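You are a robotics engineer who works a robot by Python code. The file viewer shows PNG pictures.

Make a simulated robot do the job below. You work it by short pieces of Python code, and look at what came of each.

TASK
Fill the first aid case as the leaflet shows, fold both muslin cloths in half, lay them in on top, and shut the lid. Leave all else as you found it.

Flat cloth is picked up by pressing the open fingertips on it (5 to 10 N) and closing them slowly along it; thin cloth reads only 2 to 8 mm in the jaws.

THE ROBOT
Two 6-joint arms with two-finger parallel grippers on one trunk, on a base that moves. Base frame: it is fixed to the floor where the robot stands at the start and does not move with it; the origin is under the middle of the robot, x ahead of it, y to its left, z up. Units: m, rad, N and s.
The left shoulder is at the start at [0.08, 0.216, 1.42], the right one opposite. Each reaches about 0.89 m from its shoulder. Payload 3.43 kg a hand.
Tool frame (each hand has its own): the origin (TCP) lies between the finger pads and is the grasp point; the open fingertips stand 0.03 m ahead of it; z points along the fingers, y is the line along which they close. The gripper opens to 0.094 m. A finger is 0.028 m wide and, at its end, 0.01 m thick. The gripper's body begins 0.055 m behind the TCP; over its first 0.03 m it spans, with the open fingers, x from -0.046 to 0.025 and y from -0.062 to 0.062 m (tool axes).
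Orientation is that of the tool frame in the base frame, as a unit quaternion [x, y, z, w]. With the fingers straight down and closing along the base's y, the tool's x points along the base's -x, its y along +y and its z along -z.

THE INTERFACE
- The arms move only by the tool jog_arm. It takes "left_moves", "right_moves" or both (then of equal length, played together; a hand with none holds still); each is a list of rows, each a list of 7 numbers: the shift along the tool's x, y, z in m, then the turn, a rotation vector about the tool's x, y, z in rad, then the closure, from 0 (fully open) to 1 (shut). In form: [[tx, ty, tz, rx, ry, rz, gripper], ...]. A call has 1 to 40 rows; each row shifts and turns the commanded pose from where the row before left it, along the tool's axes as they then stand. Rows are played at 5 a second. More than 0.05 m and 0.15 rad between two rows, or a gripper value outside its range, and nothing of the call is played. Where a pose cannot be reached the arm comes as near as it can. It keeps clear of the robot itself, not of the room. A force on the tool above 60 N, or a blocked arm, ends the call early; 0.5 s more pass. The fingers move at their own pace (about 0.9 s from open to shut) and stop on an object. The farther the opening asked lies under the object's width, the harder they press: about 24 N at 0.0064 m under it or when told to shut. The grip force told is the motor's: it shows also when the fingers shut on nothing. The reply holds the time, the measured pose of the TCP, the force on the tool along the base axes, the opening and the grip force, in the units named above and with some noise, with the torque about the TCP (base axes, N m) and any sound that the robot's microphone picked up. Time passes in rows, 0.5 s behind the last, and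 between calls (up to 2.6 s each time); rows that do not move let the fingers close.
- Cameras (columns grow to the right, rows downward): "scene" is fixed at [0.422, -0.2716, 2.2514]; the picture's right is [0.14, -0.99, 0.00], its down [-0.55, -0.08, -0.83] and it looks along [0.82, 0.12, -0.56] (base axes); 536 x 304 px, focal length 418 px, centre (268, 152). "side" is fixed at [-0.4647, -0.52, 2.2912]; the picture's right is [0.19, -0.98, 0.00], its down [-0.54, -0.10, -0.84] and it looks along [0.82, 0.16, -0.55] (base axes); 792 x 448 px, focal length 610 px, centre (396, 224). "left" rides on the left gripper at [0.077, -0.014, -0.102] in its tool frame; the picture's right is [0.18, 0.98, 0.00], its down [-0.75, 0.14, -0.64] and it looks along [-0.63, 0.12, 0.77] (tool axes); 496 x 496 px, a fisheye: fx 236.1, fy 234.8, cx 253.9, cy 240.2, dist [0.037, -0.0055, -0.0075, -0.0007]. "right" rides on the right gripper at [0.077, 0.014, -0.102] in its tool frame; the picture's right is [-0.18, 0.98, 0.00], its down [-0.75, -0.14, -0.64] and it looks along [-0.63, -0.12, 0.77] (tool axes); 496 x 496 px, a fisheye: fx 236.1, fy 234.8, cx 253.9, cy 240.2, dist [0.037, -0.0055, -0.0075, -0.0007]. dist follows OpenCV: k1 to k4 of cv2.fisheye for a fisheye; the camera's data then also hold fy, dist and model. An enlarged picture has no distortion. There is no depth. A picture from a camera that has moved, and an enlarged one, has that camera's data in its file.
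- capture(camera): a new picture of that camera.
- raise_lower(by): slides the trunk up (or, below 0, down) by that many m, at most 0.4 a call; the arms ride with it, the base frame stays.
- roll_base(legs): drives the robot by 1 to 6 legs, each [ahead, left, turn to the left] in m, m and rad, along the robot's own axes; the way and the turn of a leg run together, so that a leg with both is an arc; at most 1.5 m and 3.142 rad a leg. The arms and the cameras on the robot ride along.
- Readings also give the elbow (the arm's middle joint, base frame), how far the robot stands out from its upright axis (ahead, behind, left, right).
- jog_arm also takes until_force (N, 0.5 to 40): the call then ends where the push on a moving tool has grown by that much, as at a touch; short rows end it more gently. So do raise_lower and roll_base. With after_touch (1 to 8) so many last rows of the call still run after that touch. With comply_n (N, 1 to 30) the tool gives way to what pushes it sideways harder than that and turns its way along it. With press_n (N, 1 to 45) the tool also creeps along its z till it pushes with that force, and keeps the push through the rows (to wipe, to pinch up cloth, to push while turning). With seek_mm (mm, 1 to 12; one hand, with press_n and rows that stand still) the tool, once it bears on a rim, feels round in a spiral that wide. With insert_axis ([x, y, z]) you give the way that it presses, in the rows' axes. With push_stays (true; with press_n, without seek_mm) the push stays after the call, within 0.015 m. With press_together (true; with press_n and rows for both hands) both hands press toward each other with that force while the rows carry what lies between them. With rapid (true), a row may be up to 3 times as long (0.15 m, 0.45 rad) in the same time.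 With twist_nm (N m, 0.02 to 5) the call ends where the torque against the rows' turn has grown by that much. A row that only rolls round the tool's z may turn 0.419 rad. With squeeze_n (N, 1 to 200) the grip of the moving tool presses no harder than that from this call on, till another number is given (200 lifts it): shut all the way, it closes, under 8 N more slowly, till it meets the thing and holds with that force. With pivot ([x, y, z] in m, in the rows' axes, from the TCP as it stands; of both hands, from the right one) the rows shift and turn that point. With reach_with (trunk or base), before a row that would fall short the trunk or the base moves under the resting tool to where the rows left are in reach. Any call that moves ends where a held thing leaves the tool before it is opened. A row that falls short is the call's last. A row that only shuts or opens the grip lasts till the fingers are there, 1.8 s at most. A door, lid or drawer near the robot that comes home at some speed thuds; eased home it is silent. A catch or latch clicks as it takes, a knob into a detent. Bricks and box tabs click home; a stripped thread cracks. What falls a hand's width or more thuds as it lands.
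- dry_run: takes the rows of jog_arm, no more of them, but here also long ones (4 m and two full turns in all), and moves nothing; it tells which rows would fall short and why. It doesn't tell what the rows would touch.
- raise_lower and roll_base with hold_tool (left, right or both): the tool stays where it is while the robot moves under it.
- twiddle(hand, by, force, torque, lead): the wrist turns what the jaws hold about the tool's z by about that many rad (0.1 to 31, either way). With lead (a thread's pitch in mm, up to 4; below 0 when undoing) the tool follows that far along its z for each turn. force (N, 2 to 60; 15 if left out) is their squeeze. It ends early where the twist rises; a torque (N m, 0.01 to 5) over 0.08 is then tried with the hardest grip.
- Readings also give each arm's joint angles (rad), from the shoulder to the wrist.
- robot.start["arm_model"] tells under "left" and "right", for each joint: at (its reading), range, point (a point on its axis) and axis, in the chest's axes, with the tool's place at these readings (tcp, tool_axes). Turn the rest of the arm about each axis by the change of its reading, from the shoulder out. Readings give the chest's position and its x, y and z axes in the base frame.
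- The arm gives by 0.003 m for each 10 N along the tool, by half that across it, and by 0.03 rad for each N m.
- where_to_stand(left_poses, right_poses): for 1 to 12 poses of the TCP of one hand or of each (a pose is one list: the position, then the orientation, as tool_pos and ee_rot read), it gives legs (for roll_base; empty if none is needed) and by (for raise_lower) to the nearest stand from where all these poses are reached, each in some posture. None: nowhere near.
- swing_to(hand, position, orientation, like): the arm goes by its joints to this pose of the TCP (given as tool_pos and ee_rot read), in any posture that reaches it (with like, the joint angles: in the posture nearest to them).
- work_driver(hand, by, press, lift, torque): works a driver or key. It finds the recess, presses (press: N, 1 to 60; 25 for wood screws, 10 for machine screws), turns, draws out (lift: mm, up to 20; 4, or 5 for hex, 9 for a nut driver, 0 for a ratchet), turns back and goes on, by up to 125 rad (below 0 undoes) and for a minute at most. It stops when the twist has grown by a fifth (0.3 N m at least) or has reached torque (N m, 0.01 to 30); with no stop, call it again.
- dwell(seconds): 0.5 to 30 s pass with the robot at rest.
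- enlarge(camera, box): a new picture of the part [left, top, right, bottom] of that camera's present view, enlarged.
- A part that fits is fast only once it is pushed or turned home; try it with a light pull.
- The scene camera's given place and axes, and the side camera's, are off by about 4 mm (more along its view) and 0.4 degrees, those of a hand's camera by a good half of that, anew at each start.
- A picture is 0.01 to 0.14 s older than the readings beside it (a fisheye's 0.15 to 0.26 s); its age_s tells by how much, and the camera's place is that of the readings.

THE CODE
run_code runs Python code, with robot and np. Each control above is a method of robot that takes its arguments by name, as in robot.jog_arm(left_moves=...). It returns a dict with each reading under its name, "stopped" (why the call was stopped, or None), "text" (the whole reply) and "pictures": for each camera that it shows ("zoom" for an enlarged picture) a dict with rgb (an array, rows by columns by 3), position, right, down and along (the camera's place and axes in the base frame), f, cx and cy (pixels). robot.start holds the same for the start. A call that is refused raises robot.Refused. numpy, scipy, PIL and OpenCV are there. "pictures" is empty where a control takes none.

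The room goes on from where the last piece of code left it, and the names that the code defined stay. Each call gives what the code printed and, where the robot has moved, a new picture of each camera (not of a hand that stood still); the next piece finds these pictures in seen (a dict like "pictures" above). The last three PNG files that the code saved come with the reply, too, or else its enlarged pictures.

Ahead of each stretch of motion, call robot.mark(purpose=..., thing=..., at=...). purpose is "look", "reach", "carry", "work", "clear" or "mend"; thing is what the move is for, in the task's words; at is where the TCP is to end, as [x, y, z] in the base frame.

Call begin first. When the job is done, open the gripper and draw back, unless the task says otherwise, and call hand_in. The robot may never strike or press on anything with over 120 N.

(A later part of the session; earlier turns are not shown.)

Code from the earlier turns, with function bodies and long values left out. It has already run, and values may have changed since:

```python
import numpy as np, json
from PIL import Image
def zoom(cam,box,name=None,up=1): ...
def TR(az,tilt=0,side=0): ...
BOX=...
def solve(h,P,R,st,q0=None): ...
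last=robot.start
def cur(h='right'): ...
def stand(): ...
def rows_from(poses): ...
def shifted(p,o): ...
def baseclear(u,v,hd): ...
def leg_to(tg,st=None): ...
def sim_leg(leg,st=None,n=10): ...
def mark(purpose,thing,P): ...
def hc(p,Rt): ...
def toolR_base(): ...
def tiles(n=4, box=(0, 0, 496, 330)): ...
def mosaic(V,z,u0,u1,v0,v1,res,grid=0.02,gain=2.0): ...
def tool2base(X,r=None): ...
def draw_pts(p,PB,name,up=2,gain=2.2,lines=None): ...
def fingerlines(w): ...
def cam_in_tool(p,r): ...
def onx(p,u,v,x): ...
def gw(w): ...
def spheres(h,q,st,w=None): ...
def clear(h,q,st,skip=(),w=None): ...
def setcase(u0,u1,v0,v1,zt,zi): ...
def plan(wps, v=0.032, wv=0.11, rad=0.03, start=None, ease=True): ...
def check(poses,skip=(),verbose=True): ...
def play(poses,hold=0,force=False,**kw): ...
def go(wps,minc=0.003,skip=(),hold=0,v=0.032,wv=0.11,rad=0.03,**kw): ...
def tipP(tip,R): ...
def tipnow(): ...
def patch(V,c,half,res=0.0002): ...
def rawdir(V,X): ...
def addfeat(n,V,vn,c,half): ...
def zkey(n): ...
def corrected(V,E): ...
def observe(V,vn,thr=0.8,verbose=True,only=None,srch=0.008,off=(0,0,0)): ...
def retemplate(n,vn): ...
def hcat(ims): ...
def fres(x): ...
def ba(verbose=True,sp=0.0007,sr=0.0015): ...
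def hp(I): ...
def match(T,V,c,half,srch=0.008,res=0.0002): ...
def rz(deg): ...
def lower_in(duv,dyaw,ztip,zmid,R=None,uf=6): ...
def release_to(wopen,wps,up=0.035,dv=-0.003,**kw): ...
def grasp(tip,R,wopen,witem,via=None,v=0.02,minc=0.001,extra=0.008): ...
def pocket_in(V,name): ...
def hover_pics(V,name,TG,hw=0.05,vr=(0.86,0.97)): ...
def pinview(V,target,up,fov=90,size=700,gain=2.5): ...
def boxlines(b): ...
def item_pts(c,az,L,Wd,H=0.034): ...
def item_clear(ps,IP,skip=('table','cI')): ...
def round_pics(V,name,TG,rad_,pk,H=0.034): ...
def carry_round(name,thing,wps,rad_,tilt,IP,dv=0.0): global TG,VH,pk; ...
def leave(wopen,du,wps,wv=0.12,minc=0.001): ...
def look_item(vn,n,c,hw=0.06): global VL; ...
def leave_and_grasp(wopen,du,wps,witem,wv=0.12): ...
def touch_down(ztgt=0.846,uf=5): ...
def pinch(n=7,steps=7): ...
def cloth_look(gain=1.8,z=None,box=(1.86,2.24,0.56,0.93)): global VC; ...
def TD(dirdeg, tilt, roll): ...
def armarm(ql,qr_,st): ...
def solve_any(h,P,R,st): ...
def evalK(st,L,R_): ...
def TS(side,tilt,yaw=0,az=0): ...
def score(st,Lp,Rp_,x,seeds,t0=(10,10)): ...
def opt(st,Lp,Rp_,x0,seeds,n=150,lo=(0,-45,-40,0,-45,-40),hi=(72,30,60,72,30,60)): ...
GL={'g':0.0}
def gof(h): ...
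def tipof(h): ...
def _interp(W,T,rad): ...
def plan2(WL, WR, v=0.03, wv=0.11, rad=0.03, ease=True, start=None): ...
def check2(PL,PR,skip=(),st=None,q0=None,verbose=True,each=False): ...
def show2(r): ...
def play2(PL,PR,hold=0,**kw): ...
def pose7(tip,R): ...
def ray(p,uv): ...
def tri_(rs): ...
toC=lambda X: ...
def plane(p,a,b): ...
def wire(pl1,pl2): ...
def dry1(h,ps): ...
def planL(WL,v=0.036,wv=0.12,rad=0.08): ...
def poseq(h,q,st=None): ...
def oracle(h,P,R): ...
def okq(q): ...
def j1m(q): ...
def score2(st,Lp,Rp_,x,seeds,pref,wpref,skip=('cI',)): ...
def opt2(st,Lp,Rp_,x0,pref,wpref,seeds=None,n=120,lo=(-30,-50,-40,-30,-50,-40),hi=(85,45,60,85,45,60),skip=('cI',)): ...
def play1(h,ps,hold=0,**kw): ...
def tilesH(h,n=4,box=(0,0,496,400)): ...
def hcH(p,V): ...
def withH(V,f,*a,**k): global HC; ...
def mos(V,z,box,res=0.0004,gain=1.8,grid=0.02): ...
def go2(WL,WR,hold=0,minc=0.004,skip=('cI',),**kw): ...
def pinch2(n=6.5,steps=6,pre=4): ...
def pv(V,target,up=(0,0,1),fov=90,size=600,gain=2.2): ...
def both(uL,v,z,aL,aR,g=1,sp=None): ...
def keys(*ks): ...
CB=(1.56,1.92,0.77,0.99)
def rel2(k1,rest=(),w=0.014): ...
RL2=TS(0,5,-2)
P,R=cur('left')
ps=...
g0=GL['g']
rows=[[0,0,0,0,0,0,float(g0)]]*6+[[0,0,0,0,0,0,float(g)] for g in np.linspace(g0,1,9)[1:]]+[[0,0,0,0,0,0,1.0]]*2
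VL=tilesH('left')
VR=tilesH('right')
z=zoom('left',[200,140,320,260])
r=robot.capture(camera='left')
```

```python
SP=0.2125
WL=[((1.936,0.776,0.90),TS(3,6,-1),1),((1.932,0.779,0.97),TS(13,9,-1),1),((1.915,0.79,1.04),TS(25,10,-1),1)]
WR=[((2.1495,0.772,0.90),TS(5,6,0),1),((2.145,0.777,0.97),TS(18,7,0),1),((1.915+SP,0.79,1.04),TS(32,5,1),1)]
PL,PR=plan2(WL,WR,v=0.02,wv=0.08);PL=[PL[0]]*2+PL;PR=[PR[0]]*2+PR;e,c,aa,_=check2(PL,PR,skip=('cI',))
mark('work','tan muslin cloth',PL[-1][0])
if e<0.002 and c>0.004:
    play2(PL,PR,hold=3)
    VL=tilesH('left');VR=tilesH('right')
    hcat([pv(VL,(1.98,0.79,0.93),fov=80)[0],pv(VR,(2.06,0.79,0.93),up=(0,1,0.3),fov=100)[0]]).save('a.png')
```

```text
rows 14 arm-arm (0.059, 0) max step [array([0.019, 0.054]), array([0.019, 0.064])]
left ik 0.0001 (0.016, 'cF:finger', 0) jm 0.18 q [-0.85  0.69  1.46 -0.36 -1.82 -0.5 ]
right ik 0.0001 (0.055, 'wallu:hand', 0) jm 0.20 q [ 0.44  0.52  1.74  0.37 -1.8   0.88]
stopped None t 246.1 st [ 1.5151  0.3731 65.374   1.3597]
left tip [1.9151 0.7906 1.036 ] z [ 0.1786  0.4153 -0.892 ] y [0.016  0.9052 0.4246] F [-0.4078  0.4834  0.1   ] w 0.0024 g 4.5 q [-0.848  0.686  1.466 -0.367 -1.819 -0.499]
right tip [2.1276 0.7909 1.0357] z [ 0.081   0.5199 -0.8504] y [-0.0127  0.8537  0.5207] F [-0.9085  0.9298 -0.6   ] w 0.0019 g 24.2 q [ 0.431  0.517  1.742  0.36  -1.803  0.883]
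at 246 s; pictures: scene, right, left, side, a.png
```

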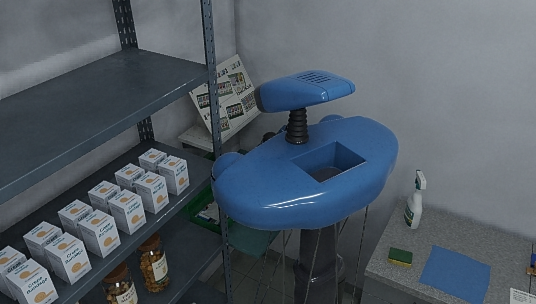

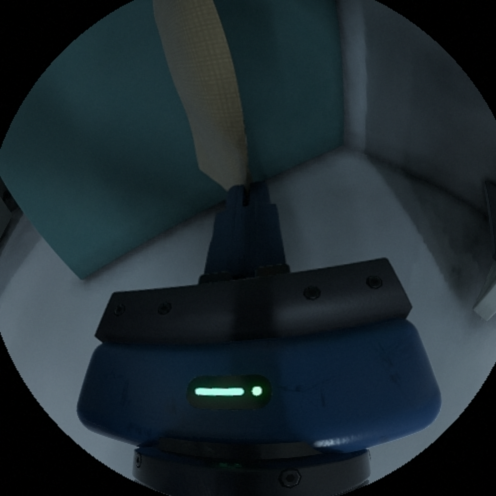

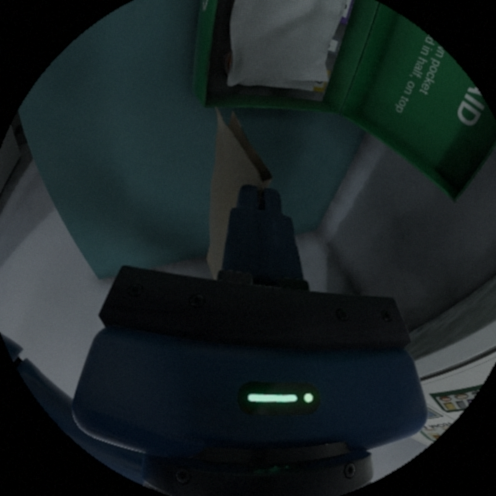

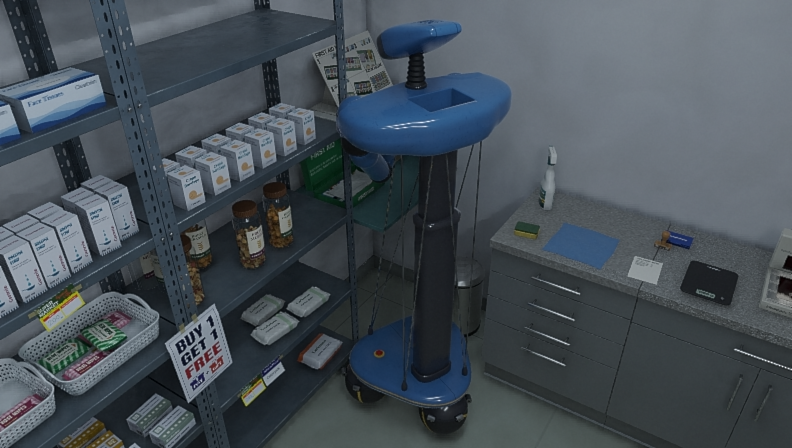

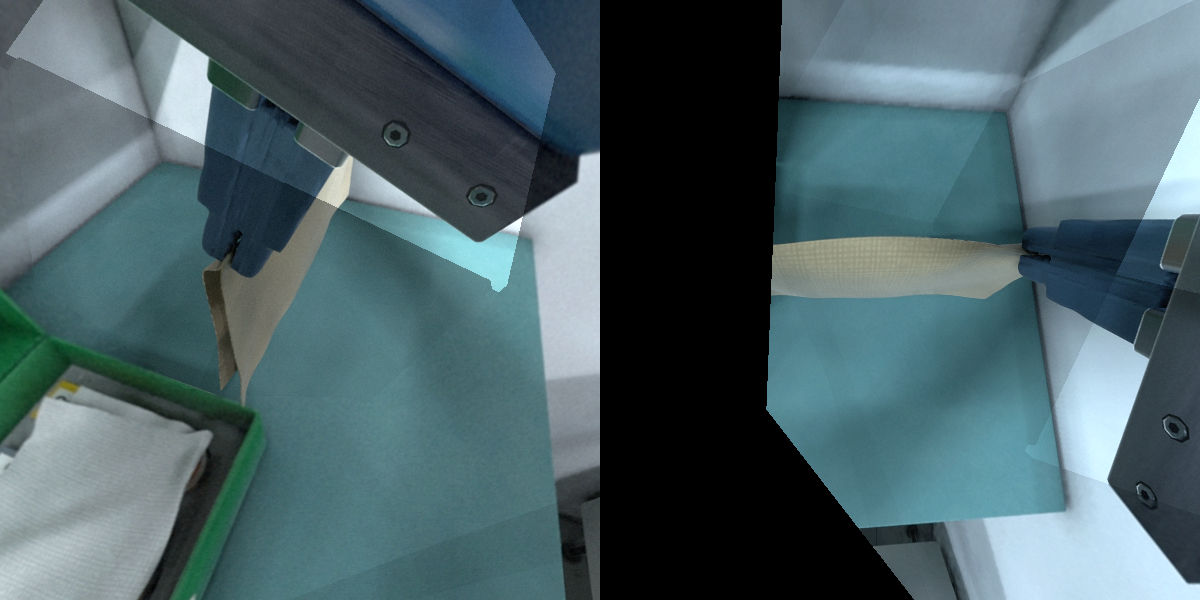

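```python
K23=both(1.79,0.865,1.05,(46,0,-1),(46,0,0));K3a=both(1.69,0.92,1.045,(67,-11,0),(51,0,0));K3=both(1.647,0.935,1.025,(76,-15,0),(52,0,0))
mark('carry','tan muslin cloth',tipP(K3[0][0],K3[0][1]))
r=go2(*keys(K23,K3a,K3),hold=4,v=0.022,wv=0.08)
VL=tilesH('left');VR=tilesH('right')
a,pa=pv(VL,(1.68,0.92,0.93),fov=90);b,pb=pv(VR,(1.80,0.92,0.93),fov=100)
hcat([a,b]).save('a.png')
zs=zoom('side',[300,130,400,220],None);draw_pts(zs,None,'b.png',up=1)
```

```text
rows 17 arm-arm (0.04, 13) max step [array([0.02 , 0.075]), array([0.02 , 0.038])]
left ik 0.0002 (0.028, 'rack:fore', 17) jm 0.17 q [-0.67  0.14  1.78 -1.28 -1.47 -0.45]
right ik 0.0001 (0.036, 'lid2:finger', 17) jm 0.21 q [-0.15  0.26  1.92  0.23 -1.3   1.33]
stopped None t 250.4 st [ 1.5148  0.3733 65.374   1.3597]
left tip [1.6468 0.9347 1.0244] z [-0.2559  0.9376 -0.2356] y [-0.0034  0.2428  0.9701] F [0.7062 0.3889 2.    ] w 0.0024 g 4.4 q [-0.675  0.138  1.784 -1.278 -1.471 -0.45 ]
right tip [1.8582 0.9334 1.0248] z [-0.0052  0.7899 -0.6132] y [-0.0022  0.6132  0.7899] F [-2.2462  0.5048  0.7   ] w 0.0019 g 23.6 q [-0.143  0.253  1.925  0.239 -1.295  1.323]
at 251 s; pictures: scene, right, left, side, a.png, b.png
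```

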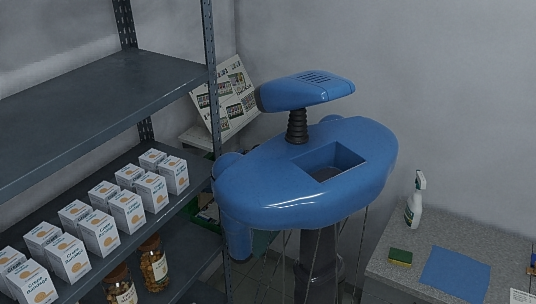

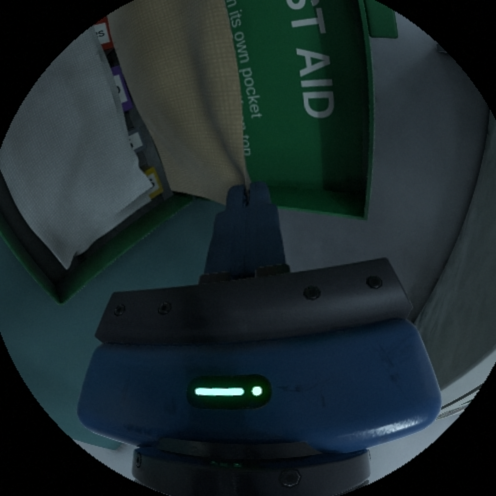

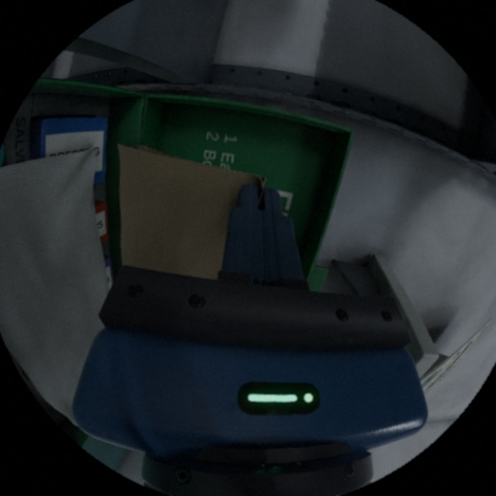

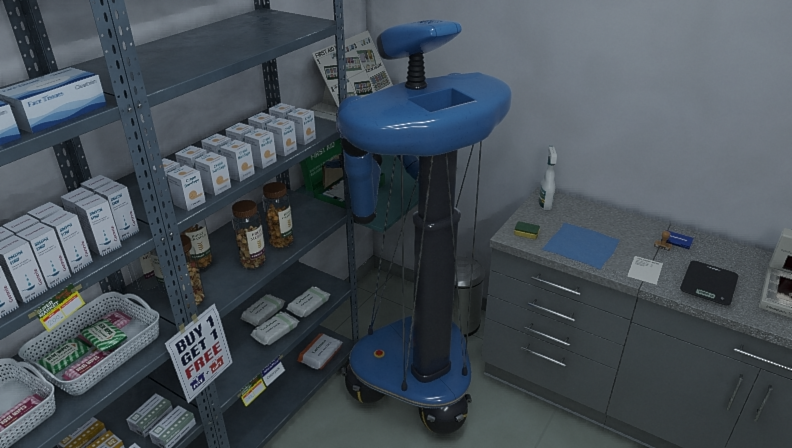

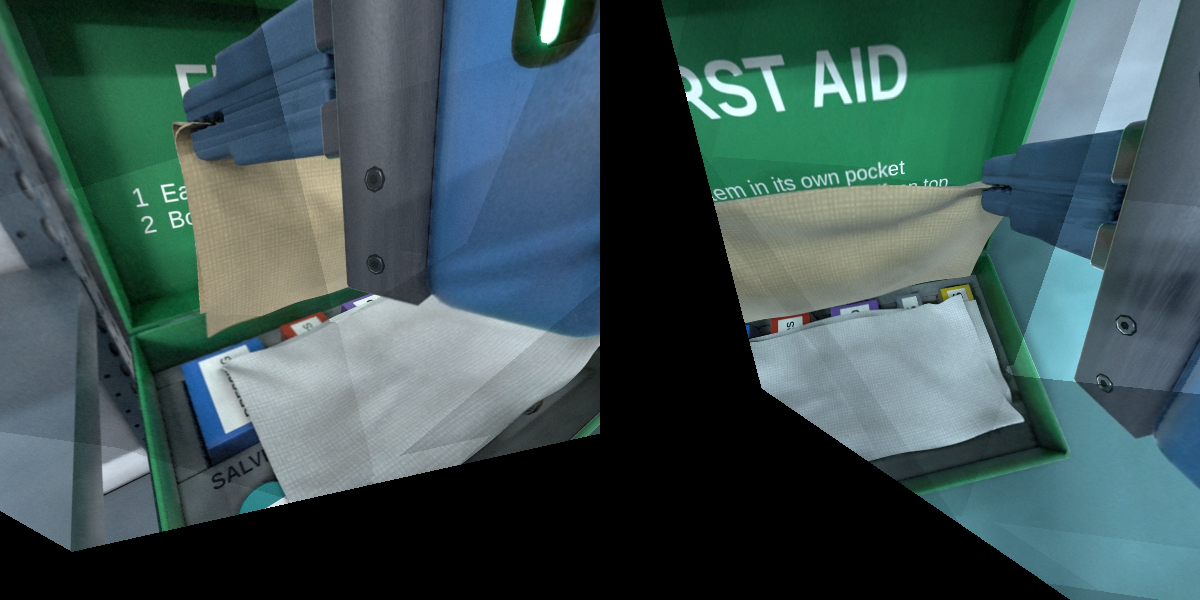

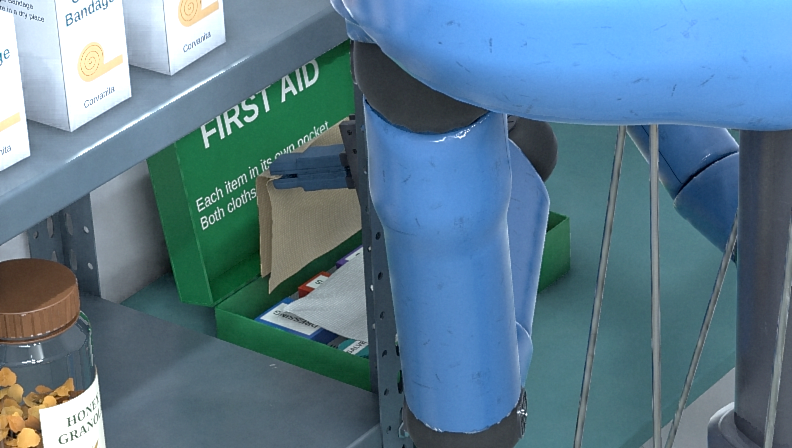

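```python
K3b=both(1.646,0.933,1.006,(74,-16,0),(51,0,0));K34=both(1.645,0.876,0.95,(53,-15,0),(41,-4,0));K4=both(1.645,0.824,0.908,(28,-11,2),(16,-3,1))
mark('carry','tan muslin cloth',tipP(K4[0][0],K4[0][1]))
r=go2(*keys(K3b,K34,K4),hold=2,v=0.014,wv=0.07,rad=0.01)
VL=tilesH('left');VR=tilesH('right')
im=Image.new('RGB',(900,1100));im.paste(mos(VL,0.893,CB,gain=2.4),(0,0));im.paste(mos(VR,0.893,CB,gain=2.4),(0,550));im.save('a.png')
```

```text
rows 16 arm-arm (0.039, 4) max step [array([0.012, 0.066]), array([0.012, 0.066])]
left ik 0.0002 (0.017, 'cF:finger', 16) jm 0.08 q [-0.65  0.13  1.89 -0.56 -1.93 -0.63]
right ik 0.0001 (0.023, 'cR:finger', 15) jm 0.20 q [-0.13  0.25  1.81  0.14 -1.81  1.29]
stopped None t 254.4 st [ 1.5149  0.3732 65.374   1.3597]
left tip [1.6451 0.8241 0.9078] z [-0.2117  0.4537 -0.8656] y [-0.0367  0.8814  0.471 ] F [0.818  0.6487 1.2   ] w 0.0024 g 3.9 q [-0.653  0.138  1.887 -0.564 -1.934 -0.628]
right tip [1.8579 0.824  0.9076] z [-0.0558  0.2737 -0.9602] y [-0.0156  0.9613  0.2749] F [-2.691   1.0811  0.1   ] w 0.0019 g 24.4 q [-0.124  0.25   1.808  0.141 -1.806  1.293]
at 254 s; pictures: scene, right, left, side, a.png
```

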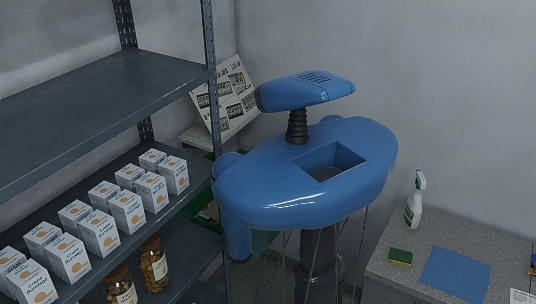

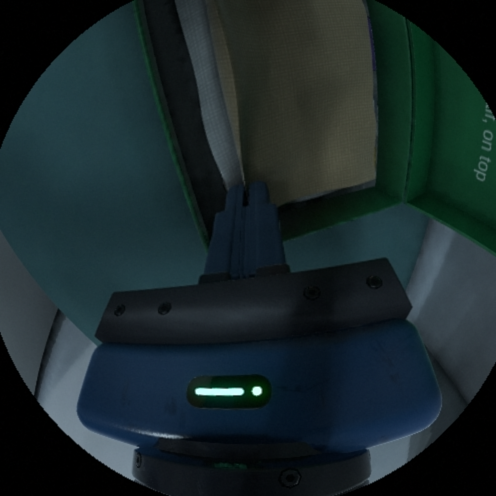

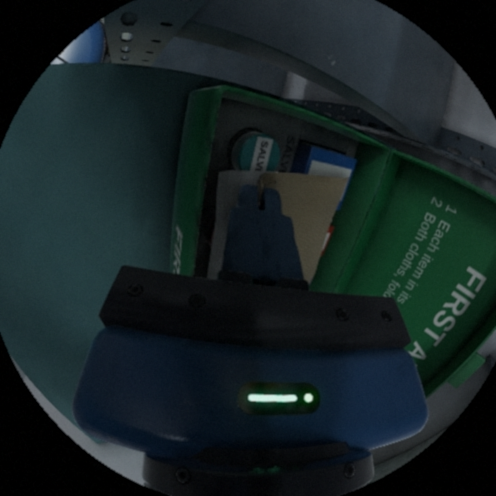

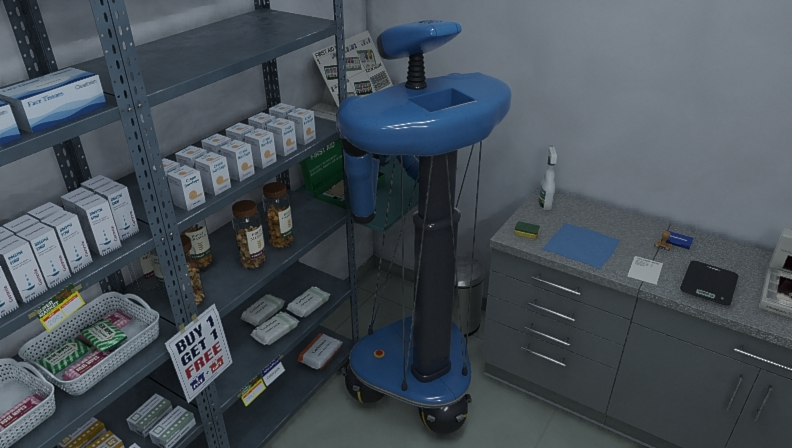

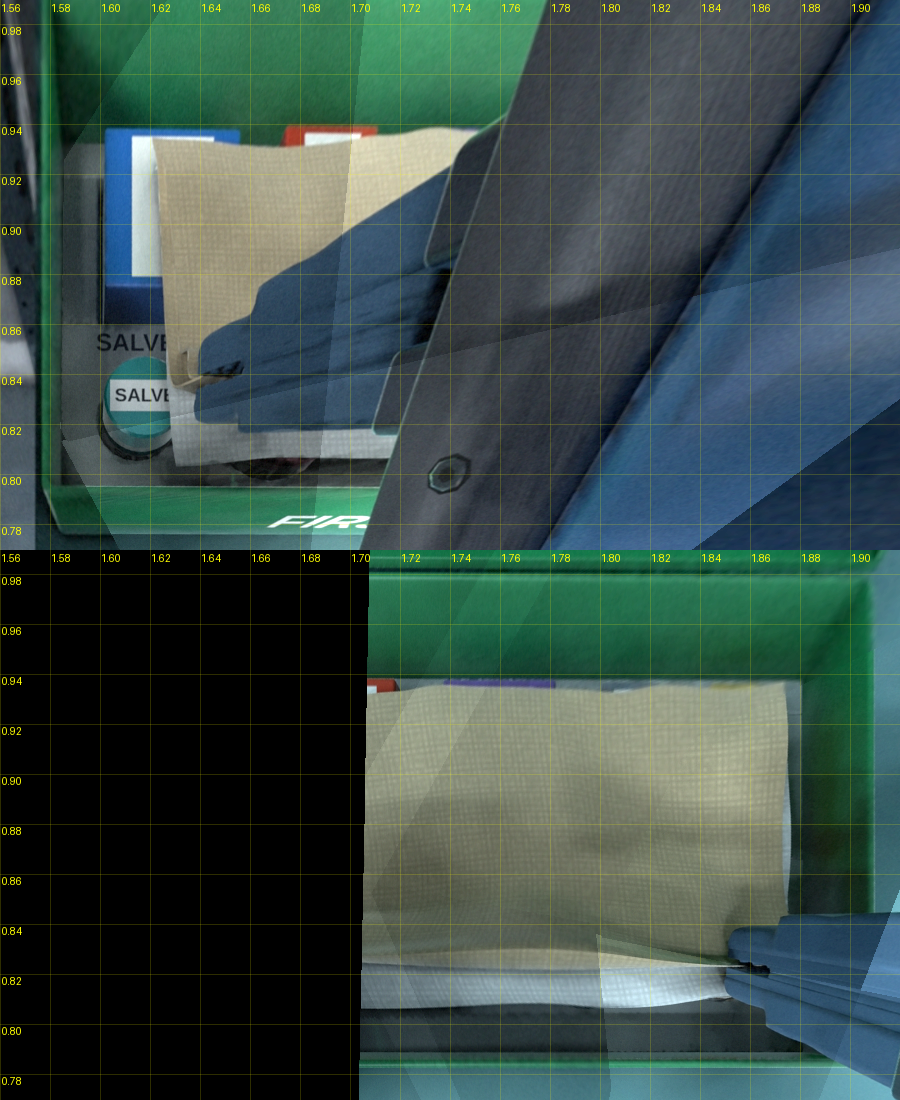

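```python
VL4=tilesH('left',4,(0,0,496,496));VR4=tilesH('right',4,(0,0,496,496))
a,pa4=pv(VL4,(1.72,1.0,1.04),fov=75,size=700,gain=3);b,pb4=pv(VR4,(1.80,1.0,1.03),fov=75,size=700,gain=3)
hcat([a,b]).save('a.png')
```

```text
at 254 s; pictures: a.png
```

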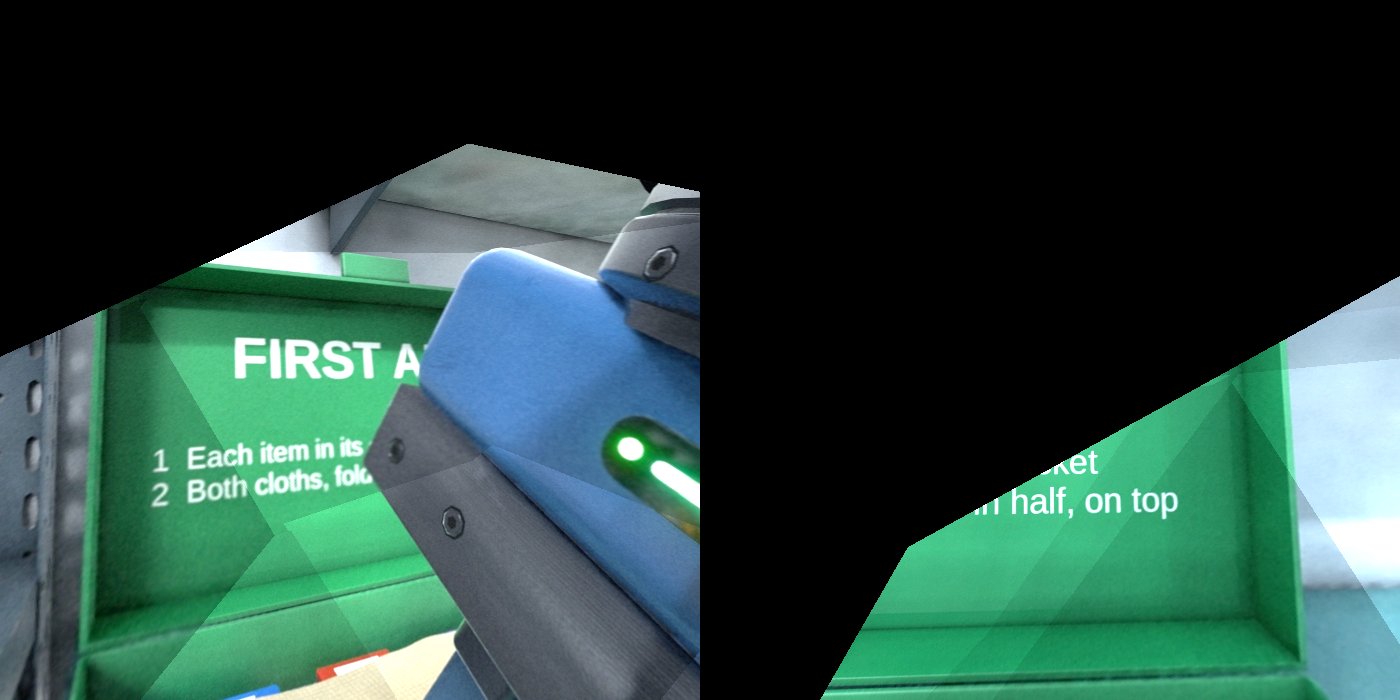

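```python
def onplane(p,uv,P0,n):
    o,d=ray(p,uv);n=np.array(n,float);return o+d*((np.array(P0)-o)@n)/(d@n)
for uv in ((80,655),(88,500),(97,315)): print('left rim',onplane(pa4,uv,(1.5795,0,0),(1,0,0)))
for uv in ((606,662),(597,500),(586,342)): print('right rim',onplane(pb4,uv,(1.898,0,0),(1,0,0)))
for uv in ((555,619),(545,500),(533,390)): print('right inner corner',onplane(pb4,uv,(1.895,0,0),(1,0,0)))
best=[]
for v in np.arange(0.98,1.06,0.004):
    C_=[onplane(pa4,uv,(0,v,1.08),(0,1,-0.2)) for uv in ((342,253),(408,260),(410,284),(343,277))];print(round(v,3),np.round(C_,3).tolist(),round(np.mean([c[0] for c in C_]),4))
z=zoom('left',[425,325,496,400]);draw_pts(z,None,'a.png',up=2,gain=3.5)
z=zoom('scene',[170,110,260,200]);draw_pts(z,None,'b.png',up=2,gain=2.5)
```

```text
left rim [1.5795 0.9697 0.9074]
left rim [1.5795 0.9913 0.9666]
left rim [1.5795 1.0208 1.0571]
right rim [1.898  0.9646 0.9101]
right rim [1.898  0.9738 0.9709]
right rim [1.898  0.985  1.0339]
right inner corner [1.895  0.9983 0.905 ]
right inner corner [1.895  1.0107 0.9564]
right inner corner [1.895  1.0262 1.0077]
0.98 [[1.707, 0.983, 1.096], [1.752, 0.983, 1.097], [1.752, 0.98, 1.081], [1.706, 0.98, 1.081]] 1.7293
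0.984 [[1.709, 0.987, 1.097], [1.755, 0.988, 1.098], [1.754, 0.984, 1.082], [1.708, 0.984, 1.082]] 1.7316
0.988 [[1.711, 0.992, 1.098], [1.758, 0.992, 1.099], [1.757, 0.989, 1.083], [1.71, 0.989, 1.083]] 1.7339
0.992 [[1.713, 0.996, 1.1], [1.761, 0.996, 1.1], [1.76, 0.993, 1.084], [1.712, 0.993, 1.084]] 1.7362
0.996 [[1.715, 1.0, 1.101], [1.763, 1.0, 1.101], [1.763, 0.997, 1.084], [1.714, 0.997, 1.085]] 1.7385
1.0 [[1.716, 1.004, 1.102], [1.766, 1.005, 1.103], [1.765, 1.001, 1.085], [1.716, 1.001, 1.086]] 1.7408
1.004 [[1.718, 1.009, 1.103], [1.769, 1.009, 1.104], [1.768, 1.005, 1.086], [1.718, 1.005, 1.087]] 1.7431
1.008 [[1.72, 1.013, 1.104], [1.771, 1.013, 1.105], [1.771, 1.009, 1.087], [1.719, 1.01, 1.088]] 1.7454
1.012 [[1.722, 1.017, 1.105], [1.774, 1.017, 1.106], [1.773, 1.014, 1.088], [1.721, 1.014, 1.089]] 1.7477
1.016 [[1.724, 1.021, 1.107], [1.777, 1.021, 1.107], [1.776, 1.018, 1.089], [1.723, 1.018, 1.09]] 1.75
1.02 [[1.726, 1.026, 1.108], [1.779, 1.026, 1.109], [1.779, 1.022, 1.09], [1.725, 1.022, 1.091]] 1.7523
1.024 [[1.728, 1.03, 1.109], [1.782, 1.03, 1.11], [1.781, 1.026, 1.091], [1.727, 1.026, 1.091]] 1.7546
1.028 [[1.73, 1.034, 1.11], [1.785, 1.034, 1.111], [1.784, 1.03, 1.092], [1.729, 1.03, 1.092]] 1.7569
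1.032 [[1.732, 1.038, 1.111], [1.788, 1.038, 1.112], [1.787, 1.035, 1.093], [1.731, 1.035, 1.093]] 1.7592
1.036 [[1.734, 1.043, 1.113], [1.79, 1.043, 1.113], [1.79, 1.039, 1.094], [1.733, 1.039, 1.094]] 1.7615
1.04 [[1.736, 1.047, 1.114], [1.793, 1.047, 1.114], [1.792, 1.043, 1.095], [1.735, 1.043, 1.095]] 1.7639
1.044 [[1.737, 1.051, 1.115], [1.796, 1.051, 1.116], [1.795, 1.047, 1.095], [1.737, 1.047, 1.096]] 1.7662
1.048 [[1.739, 1.055, 1.116], [1.798, 1.055, 1.117], [1.798, 1.051, 1.096], [1.738, 1.051, 1.097]] 1.7685
1.052 [[1.741, 1.059, 1.117], [1.801, 1.06, 1.118], [1.8, 1.055, 1.097], [1.74, 1.056, 1.098]] 1.7708
1.056 [[1.743, 1.064, 1.119], [1.804, 1.064, 1.119], [1.803, 1.06, 1.098], [1.742, 1.06, 1.099]] 1.7731
1.06 [[1.745, 1.068, 1.12], [1.807, 1.068, 1.12], [1.806, 1.064, 1.099], [1.744, 1.064, 1.1]] 1.7754
at 254 s; pictures: a.png, b.png
```

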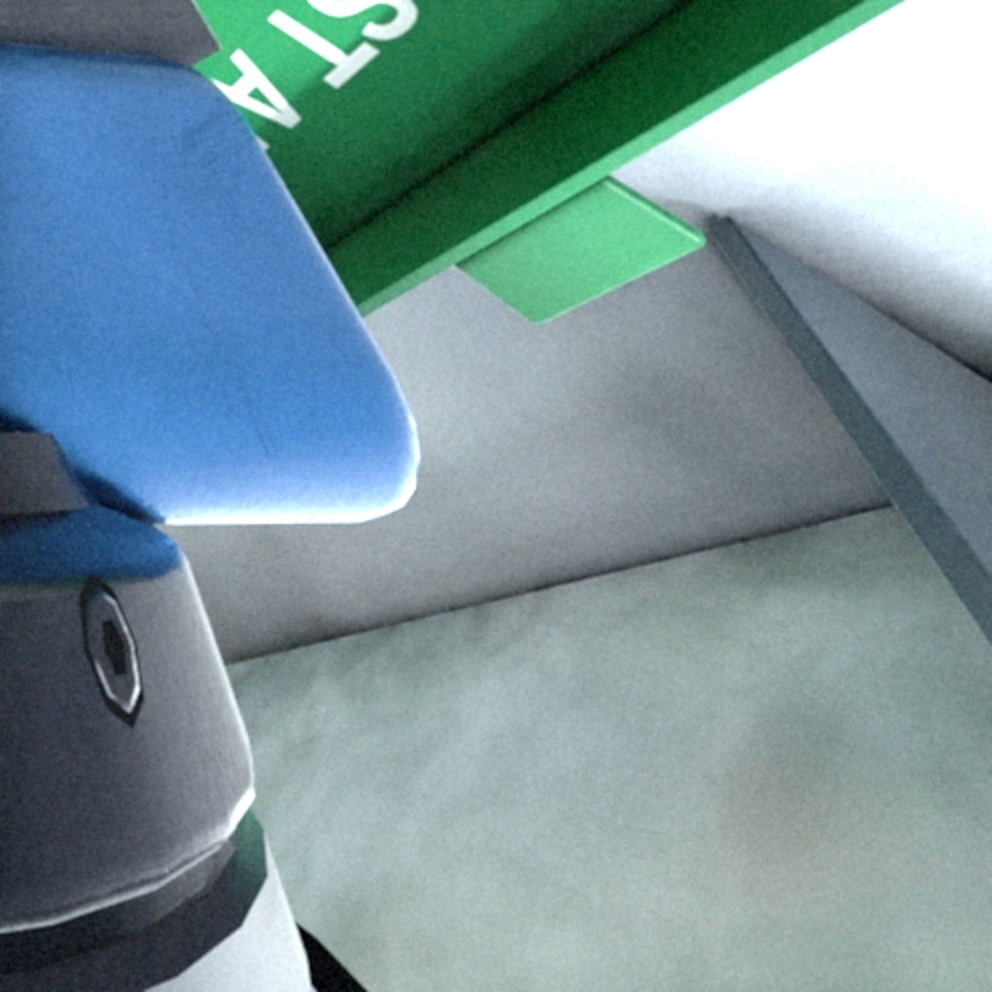

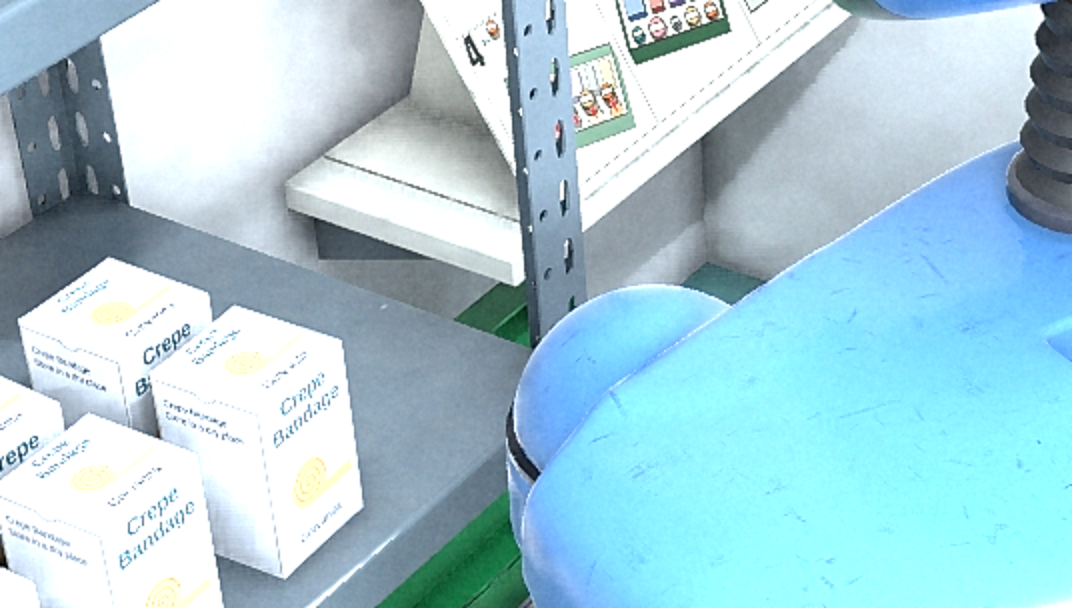

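```python
LID={'H':np.array([0.9655,0.906]),'L':0.1785,'E':0.198,'n':0.0035,'th':99.5,'t':0.003}
def lidrn(th): a=np.radians(th);return np.array([0,-np.cos(a),np.sin(a)]),np.array([0,np.sin(a),np.cos(a)])
def cage(th,side,tilt,u,d,slack=0.004):
    r_,n_=lidrn(th);E=np.array([u,*LID['H']])+LID['E']*r_+LID['n']*n_;R=TS(side,tilt,0);psi=np.radians(side-(90-th))
    s=np.radians(side);zt=np.array([0,np.sin(s),-np.cos(s)]);yu=np.array([0,np.cos(s),np.sin(s)])
    g=d*abs(np.tan(psi))+LID['t']/np.cos(psi)+slack
    return E+d*zt-d*np.tan(psi)/2*yu,R,g
s0=stand();LB=('lid1','lid2','lid3')
for z in (1.36,1.43,1.4997):
    st=(*s0[:3],z);print('trunk',z)
    for th,side,tilt,u,d in [(99.5,60,0,1.725,0.018),(99.5,55,10,1.725,0.018),(99.5,55,15,1.725,0.018),(99.5,50,15,1.725,0.018),(99.5,50,20,1.725,0.018),(99.5,45,20,1.725,0.018),(70,48,10,1.73,0.015),(45,52,0,1.735,0.013),(20,65,-5,1.74,0.013),(0,75,0,1.74,0.012),(0,75,-15,1.74,0.012)]:
        C,R,g=cage(th,side,tilt,u,d);q,e=solve_any('right',tipP(C,R),R,st)
        print(' ',th,side,tilt,np.round(C,3),'g %.3f'%g,'e %.3f'%e,clear('right',q,st,skip=LB+('rack',),w=g),clear('right',q,st,skip=[k for k in BOX if k!='rack'],w=g),np.round(q,2),'j1m %.2f'%j1m(q))
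```

```text
trunk 1.36
  99.5 60 0 [1.725 1.005 1.071] g 0.061 e 0.000 (0.01, 'ledge:hand') (0.067, 'rack:cam') [-0.47  0.37  1.82 -0.04 -1.14  1.61] j1m 0.49
  99.5 55 10 [1.725 1.006 1.075] g 0.049 e 0.000 (0.007, 'ledge:hand') (0.044, 'rack:cam') [-0.56  0.44  1.77 -0.29 -1.28  1.73] j1m 0.39
  99.5 55 15 [1.725 1.006 1.075] g 0.049 e 0.000 (0.016, 'ledge:hand') (0.033, 'rack:cam') [-0.6   0.45  1.74 -0.42 -1.29  1.8 ] j1m 0.35
  99.5 50 15 [1.725 1.006 1.077] g 0.040 e 0.000 (0.01, 'ledge:hand') (0.033, 'rack:cam') [-0.6   0.5   1.72 -0.39 -1.4   1.76] j1m 0.35
  99.5 50 20 [1.725 1.006 1.077] g 0.040 e 0.000 (0.016, 'ledge:hand') (0.024, 'rack:cam') [-0.63  0.52  1.68 -0.51 -1.41  1.81] j1m 0.31
  99.5 45 20 [1.725 1.005 1.079] g 0.034 e 0.000 (0.013, 'ledge:hand') (0.024, 'rack:cam') [-0.63  0.57  1.64 -0.49 -1.5   1.77] j1m 0.31
  70 48 10 [1.73 0.91 1.08] g 0.015 e 0.000 (0.043, 'ledge:hand') (0.049, 'rack:cam') [-0.57  0.31  2.1  -0.28 -1.59  1.67] j1m 0.39
  45 52 0 [1.735 0.838 1.04 ] g 0.009 e 0.000 (0.128, 'cF:finger') (0.077, 'rack:cam') [-0.46  0.    2.31 -0.02 -1.4   1.59] j1m 0.54
  20 65 -5 [1.74  0.793 0.972] g 0.008 e 0.000 (0.053, 'cF:finger') (0.104, 'rack:cam') [-0.36 -0.35  2.23  0.22 -0.77  1.38] j1m 0.68
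  0 75 0 [1.74  0.78  0.908] g 0.010 e 0.000 (0.012, 'cF:finger') (0.101, 'rack:cam') [-0.45 -0.44  1.97 -0.09 -0.23  1.66] j1m 0.58
  0 75 -15 [1.74  0.78  0.908] g 0.010 e 0.000 (0.008, 'cF:finger') (0.143, 'rack:cam') [-0.16 -0.39  1.94  1.14 -0.58  0.43] j1m 0.87
trunk 1.43
  99.5 60 0 [1.725 1.005 1.071] g 0.061 e 0.000 (0.01, 'ledge:hand') (0.067, 'rack:cam') [-0.47  0.29  1.69 -0.05 -0.94  1.62] j1m 0.49
  99.5 55 10 [1.725 1.006 1.075] g 0.049 e 0.000 (0.007, 'ledge:hand') (0.044, 'rack:cam') [-0.56  0.36  1.66 -0.32 -1.1   1.8 ] j1m 0.40
  99.5 55 15 [1.725 1.006 1.075] g 0.049 e 0.000 (0.016, 'ledge:hand') (0.033, 'rack:cam') [-0.6   0.37  1.63 -0.45 -1.12  1.88] j1m 0.36
  99.5 50 15 [1.725 1.006 1.077] g 0.040 e 0.000 (0.01, 'ledge:hand') (0.033, 'rack:cam') [-0.6   0.42  1.61 -0.41 -1.23  1.83] j1m 0.36
  99.5 50 20 [1.725 1.006 1.077] g 0.040 e 0.000 (0.016, 'ledge:hand') (0.024, 'rack:cam') [-0.63  0.44  1.57 -0.53 -1.25  1.91] j1m 0.32
  99.5 45 20 [1.725 1.005 1.079] g 0.034 e 0.000 (0.013, 'ledge:hand') (0.024, 'rack:cam') [-0.63  0.49  1.54 -0.5  -1.34  1.85] j1m 0.32
  70 48 10 [1.73 0.91 1.08] g 0.015 e 0.000 (0.043, 'ledge:hand') (0.049, 'rack:cam') [-0.57  0.19  2.   -0.28 -1.38  1.73] j1m 0.41
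  45 52 0 [1.735 0.838 1.04 ] g 0.009 e 0.000 (0.128, 'cF:finger') (0.077, 'rack:cam') [-0.46 -0.1   2.17 -0.03 -1.16  1.6 ] j1m 0.55
  20 65 -5 [1.74  0.793 0.972] g 0.008 e 0.000 (0.053, 'cF:finger') (0.104, 'rack:cam') [-0.36 -0.36  2.03  0.29 -0.55  1.29] j1m 0.68
  0 75 0 [1.74  0.78  0.908] g 0.010 e 0.001 (0.012, 'cF:finger') (0.101, 'rack:cam') [-0.45 -0.39  1.72 -0.65 -0.03  2.22] j1m 0.58
  0 75 -15 [1.74  0.78  0.908] g 0.010 e 0.000 (0.008, 'cF:finger') (0.143, 'rack:cam') [-0.16 -0.35  1.68  1.47 -0.52  0.04] j1m 0.87
trunk 1.4997
  99.5 60 0 [1.725 1.005 1.071] g 0.061 e 0.000 (0.01, 'ledge:hand') (0.067, 'rack:cam') [-0.47  0.26  1.52 -0.06 -0.73  1.63] j1m 0.50
  99.5 55 10 [1.725 1.006 1.075] g 0.049 e 0.000 (0.007, 'ledge:hand') (0.044, 'rack:cam') [-0.56  0.31  1.5  -0.36 -0.91  1.88] j1m 0.41
  99.5 55 15 [1.725 1.006 1.075] g 0.049 e 0.000 (0.016, 'ledge:hand') (0.033, 'rack:cam') [-0.6   0.33  1.47 -0.5  -0.94  1.99] j1m 0.36
  99.5 50 15 [1.725 1.006 1.077] g 0.040 e 0.000 (0.01, 'ledge:hand') (0.033, 'rack:cam') [-0.6   0.37  1.46 -0.45 -1.05  1.92] j1m 0.36
  99.5 50 20 [1.725 1.006 1.077] g 0.040 e 0.000 (0.016, 'ledge:hand') (0.024, 'rack:cam') [-0.63  0.39  1.42 -0.58 -1.08  2.02] j1m 0.32
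  99.5 45 20 [1.725 1.005 1.079] g 0.034 e 0.000 (0.013, 'ledge:hand') (0.024, 'rack:cam') [-0.63  0.44  1.4  -0.53 -1.17  1.95] j1m 0.32
  70 48 10 [1.73 0.91 1.08] g 0.015 e 0.000 (0.043, 'ledge:hand') (0.049, 'rack:cam') [-0.57  0.12  1.86 -0.3  -1.18  1.79] j1m 0.41
  45 52 0 [1.735 0.838 1.04 ] g 0.009 e 0.000 (0.128, 'cF:finger') (0.077, 'rack:cam') [-0.46 -0.15  1.99 -0.03 -0.93  1.61] j1m 0.56
  20 65 -5 [1.74  0.793 0.972] g 0.008 e 0.000 (0.053, 'cF:finger') (0.104, 'rack:cam') [-0.36 -0.34  1.79  0.46 -0.35  1.11] j1m 0.68
  0 75 0 [1.74  0.78  0.908] g 0.010 e 0.000 (0.012, 'cF:finger') (0.101, 'rack:cam') [-0.45 -0.3   1.41  0.11  0.2   1.47] j1m 0.58
  0 75 -15 [1.74  0.78  0.908] g 0.010 e 0.000 (0.008, 'cF:finger') (0.143, 'rack:cam') [-0.16 -0.26  1.37  1.85 -0.54 -0.4 ] j1m 0.87
at 254 s; pictures: none, as the robot has not moved
```

```python
C0,RH,g0=cage(99.5,50,20,1.72,0.018,0.006);s=np.radians(50);zt=np.array([0,np.sin(s),-np.cos(s)]);yu=np.array([0,np.cos(s),np.sin(s)])
pre=C0-0.04*RH[:,2]+0.003*yu;print(C0,g0,pre)
k1=both(1.647,0.811,0.934,(32,-8,2),(17,-1,1),gw(0.014))
for tr in [((1.665,0.735,0.94),TS(18,18,8),(1.575,0.63,0.885),TR(20,32),(1.49,0.59,0.80),TR(22,22)),
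           ((1.665,0.735,0.935),TS(18,22,8),(1.575,0.63,0.88),TR(20,38),(1.50,0.595,0.80),TR(22,28))]:
    rest=[((tr[0],tr[1],gw(0.024)),((1.85,0.82,0.99),TS(32,3,0),gw(0.024))),
          ((tr[2],tr[3],gw(0.03)),((1.78,0.88,1.07),TS(48,12,0),gw(0.04))),
          ((tr[4],tr[5],gw(0.03)),(pre,RH,gw(0.048)))]
    PL,PR=rel2(k1,rest=rest);e,c,aa,_=check2(PL,PR,skip=('cI',),each=True);t=robot.dry_run(left_moves=rows_from(PL),right_moves=rows_from(PR))['text'];print(t[:300])
    print('left tips',[np.round(P+R[:,2]*0.03,3).tolist() for P,R,g in PL[8:]])
    if e<0.002 and t.startswith('every'):break
```

```text
[1.72   1.0056 1.0774] 0.04246881938140415 [1.7063 0.9787 1.1039]
0 0.0 (0.017, 'cF:finger') [-0.65  0.14  1.89 -0.56 -1.93 -0.63] 0.0 (0.023, 'cR:finger') [-0.13  0.25  1.81  0.14 -1.8   1.29] 0.042
1 0.0 (0.011, 'cF:finger') [-0.65  0.14  1.89 -0.56 -1.93 -0.63] 0.0 (0.017, 'cF:finger') [-0.13  0.25  1.81  0.14 -1.8   1.29] 0.042
2 0.0 (0.015, 'cF:finger') [-0.66  0.13  1.9  -0.57 -1.93 -0.63] 0.0 (0.015, 'cF:finger') [-0.13  0.25  1.82  0.14 -1.82  1.29] 0.042
3 0.0002 (0.013, 'cF:finger') [-0.68  0.12  1.94 -0.59 -1.94 -0.63] 0.0001 (0.014, 'cF:finger') [-0.13  0.24  1.86  0.13 -1.84  1.3 ] 0.043
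4 0.0 (0.014, 'rack:cam') [-0.7   0.1   1.98 -0.61 -1.94 -0.63] 0.0 (0.021, 'cF:finger') [-0.13  0.24  1.9   0.12 -1.86  1.3 ] 0.044
5 0.0 (0.007, 'rack:cam') [-0.71  0.08  2.05 -0.56 -1.93 -0.61] 0.0 (0.03, 'cF:finger') [-0.13  0.22  1.95  0.11 -1.86  1.31] 0.048
6 0.0 (0.001, 'rack:cam') [-0.71  0.04  2.12 -0.48 -1.92 -0.57] 0.0 (0.04, 'cF:finger') [-0.14  0.2   2.    0.11 -1.83  1.32] 0.055
7 0.0 (0.001, 'rack:cam') [-0.7   0.    2.18 -0.39 -1.9  -0.53] 0.0 (0.05, 'cF:finger') [-0.14  0.19  2.05  0.11 -1.81  1.33] 0.062
8 0.0 (0.005, 'rack:cam') [-0.7  -0.04  2.23 -0.31 -1.86 -0.49] 0.0 (0.059, 'cF:finger') [-0.15  0.17  2.09  0.1  -1.78  1.34] 0.069
9 0.0 (0.012, 'rack:cam') [-0.69 -0.09  2.29 -0.22 -1.81 -0.46] 0.0 (0.068, 'cF:finger') [-0.16  0.15  2.13  0.09 -1.75  1.36] 0.078
10 0.0 (0.028, 'rack:cam') [-0.69 -0.17  2.34 -0.16 -1.75 -0.39] 0.0 (0.082, 'cF:finger') [-0.2   0.15  2.16  0.06 -1.72  1.39] 0.094
11 0.0 (0.012, 'rack:hand') [-0.69 -0.27  2.39 -0.1  -1.67 -0.32] 0.0 (0.098, 'cF:finger') [-0.26  0.16  2.18  0.   -1.69  1.44] 0.119
12 0.0 (0.012, 'rack:hand') [-0.68 -0.39  2.43 -0.05 -1.57 -0.25] 0.0 (0.104, 'ledge:hand') [-0.32  0.17  2.19 -0.06 -1.65  1.48] 0.129
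13 0.0 (0.029, 'rack:hand') [-0.68 -0.5   2.45 -0.01 -1.45 -0.19] 0.0 (0.09, 'ledge:hand') [-0.38  0.18  2.2  -0.13 -1.62  1.53] 0.134
14 0.0 (0.037, 'rack:hand') [-0.68 -0.62  2.46  0.04 -1.3  -0.14] 0.0 (0.077, 'ledge:hand') [-0.44  0.2   2.19 -0.2  -1.59  1.57] 0.14
15 0.0 (0.05, 'rack:hand') [-0.69 -0.71  2.45  0.05 -1.2  -0.1 ] 0.0 (0.059, 'ledge:hand') [-0.5   0.24  2.16 -0.27 -1.57  1.62] 0.147
16 0.0 (0.058, 'rack:hand') [-0.71 -0.76  2.42  0.04 -1.16 -0.08] 0.0 (0.041, 'ledge:hand') [-0.55  0.31  2.08 -0.35 -1.56  1.66] 0.157
17 0.0 (0.066, 'rack:hand') [-0.72 -0.8   2.38  0.03 -1.13 -0.05] 0.0 (0.018, 'ledge:hand') [-0.6   0.37  1.99 -0.42 -1.55  1.7 ] 0.165
18 0.0 (0.074, 'rack:hand') [-0.75 -0.83  2.34  0.01 -1.09 -0.02] 0.0 (0.014, 'ledge:hand') [-0.65  0.44  1.9  -0.48 -1.54  1.75] 0.171
19 0.0 (0.079, 'rack:hand') [-0.77 -0.85  2.32 -0.   -1.07  0.01] 0.0 (0.011, 'rack:cam') [-0.67  0.49  1.83 -0.52 -1.53  1.78] 0.179
20 0.0001 (0.082, 'rack:hand') [-0.78 -0.86  2.3  -0.01 -1.06  0.02] 0.0002 (0.005, 'rack:cam') [-0.68  0.51  1.8  -0.54 -1.52  1.79] 0.183
rows 20 arm-arm (0.042, 0) max step [array([0.029, 0.096]), array([0.029, 0.062])]
left ik 0.0002 (0.001, 'rack:cam', 6) jm 0.07 q [-0.78 -0.86  2.3  -0.01 -1.06  0.02]
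right ik 0.0002 (0.005, 'rack:cam', 20) jm 0.15 q [-0.68  0.51  1.8  -0.54 -1.52  1.79]
every row is in reach
left tips [[1.66, 0.756, 0.938], [1.662, 0.741, 0.938], [1.654, 0.722, 0.933], [1.637, 0.702, 0.923], [1.619, 0.682, 0.912], [1.602, 0.661, 0.901], [1.584, 0.641, 0.891], [1.566, 0.626, 0.876], [1.547, 0.617, 0.857], [1.528, 0.608, 0.838], [1.508, 0.599, 0.818], [1.496, 0.593, 0.806], [1.49, 0.59, 0.8]]
at 254 s; pictures: scene, side
```

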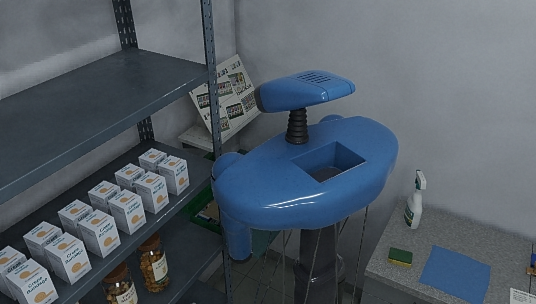

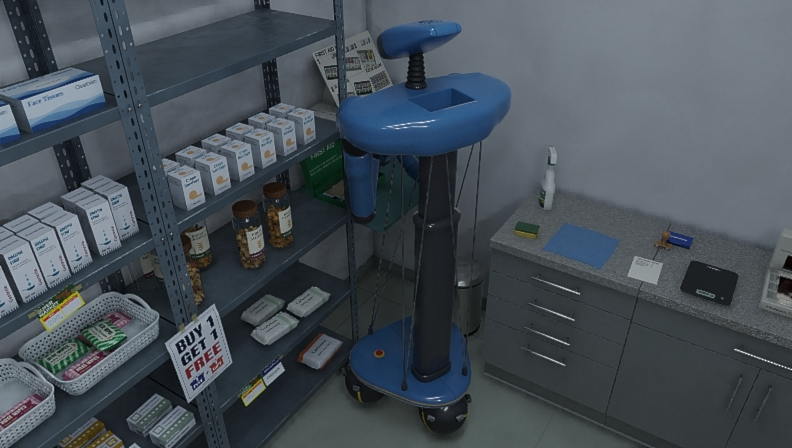

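```python
st=stand();res=[]
for side in (48,52,56,60):
  for tilt in (8,12,16,20):
    for u in (1.716,1.722,1.728):
        C,R,g=cage(99.5,side,tilt,u,0.018,0.006);q,e=solve('right',tipP(C,R),R,st,[-0.63,0.52,1.68,-0.51,-1.41,1.81])
        c=clear('right',q,st,skip=LB,w=g);p=C+[0,-0.034,0.016];q2,e=solve('right',tipP(p,R),R,st,q);c2=clear('right',q2,st,skip=LB,w=g)
        res.append((min(c[0],c2[0]),side,tilt,u,c,c2,round(g,3)))
for x in sorted(res,key=lambda x:-x[0])[:14]:print(x)
```

```text
(0.022, 60, 16, 1.716, (0.022, 'rack:cam'), (0.022, 'rack:cam'), np.float64(0.063))
(0.021, 60, 20, 1.722, (0.021, 'rack:cam'), (0.021, 'rack:cam'), np.float64(0.063))
(0.019, 56, 16, 1.716, (0.022, 'rack:cam'), (0.019, 'ledge:hand'), np.float64(0.053))
(0.019, 56, 20, 1.722, (0.021, 'rack:cam'), (0.019, 'ledge:hand'), np.float64(0.053))
(0.019, 60, 12, 1.716, (0.023, 'ledge:hand'), (0.019, 'ledge:hand'), np.float64(0.063))
(0.019, 60, 16, 1.722, (0.026, 'ledge:hand'), (0.019, 'ledge:hand'), np.float64(0.063))
(0.019, 60, 20, 1.728, (0.027, 'rack:cam'), (0.019, 'ledge:hand'), np.float64(0.063))
(0.017, 52, 16, 1.716, (0.019, 'ledge:hand'), (0.017, 'ledge:hand'), np.float64(0.045))
(0.017, 52, 20, 1.722, (0.021, 'rack:cam'), (0.017, 'ledge:hand'), np.float64(0.045))
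(0.017, 60, 12, 1.722, (0.018, 'ledge:hand'), (0.017, 'ledge:hand'), np.float64(0.063))
(0.017, 60, 16, 1.728, (0.021, 'ledge:hand'), (0.017, 'ledge:hand'), np.float64(0.063))
(0.015, 48, 20, 1.716, (0.015, 'rack:cam'), (0.015, 'rack:cam'), np.float64(0.04))
(0.015, 52, 20, 1.716, (0.015, 'rack:cam'), (0.015, 'rack:cam'), np.float64(0.045))
(0.015, 56, 20, 1.716, (0.015, 'rack:cam'), (0.015, 'rack:cam'), np.float64(0.053))
at 254 s; pictures: none, as the robot has not moved
```

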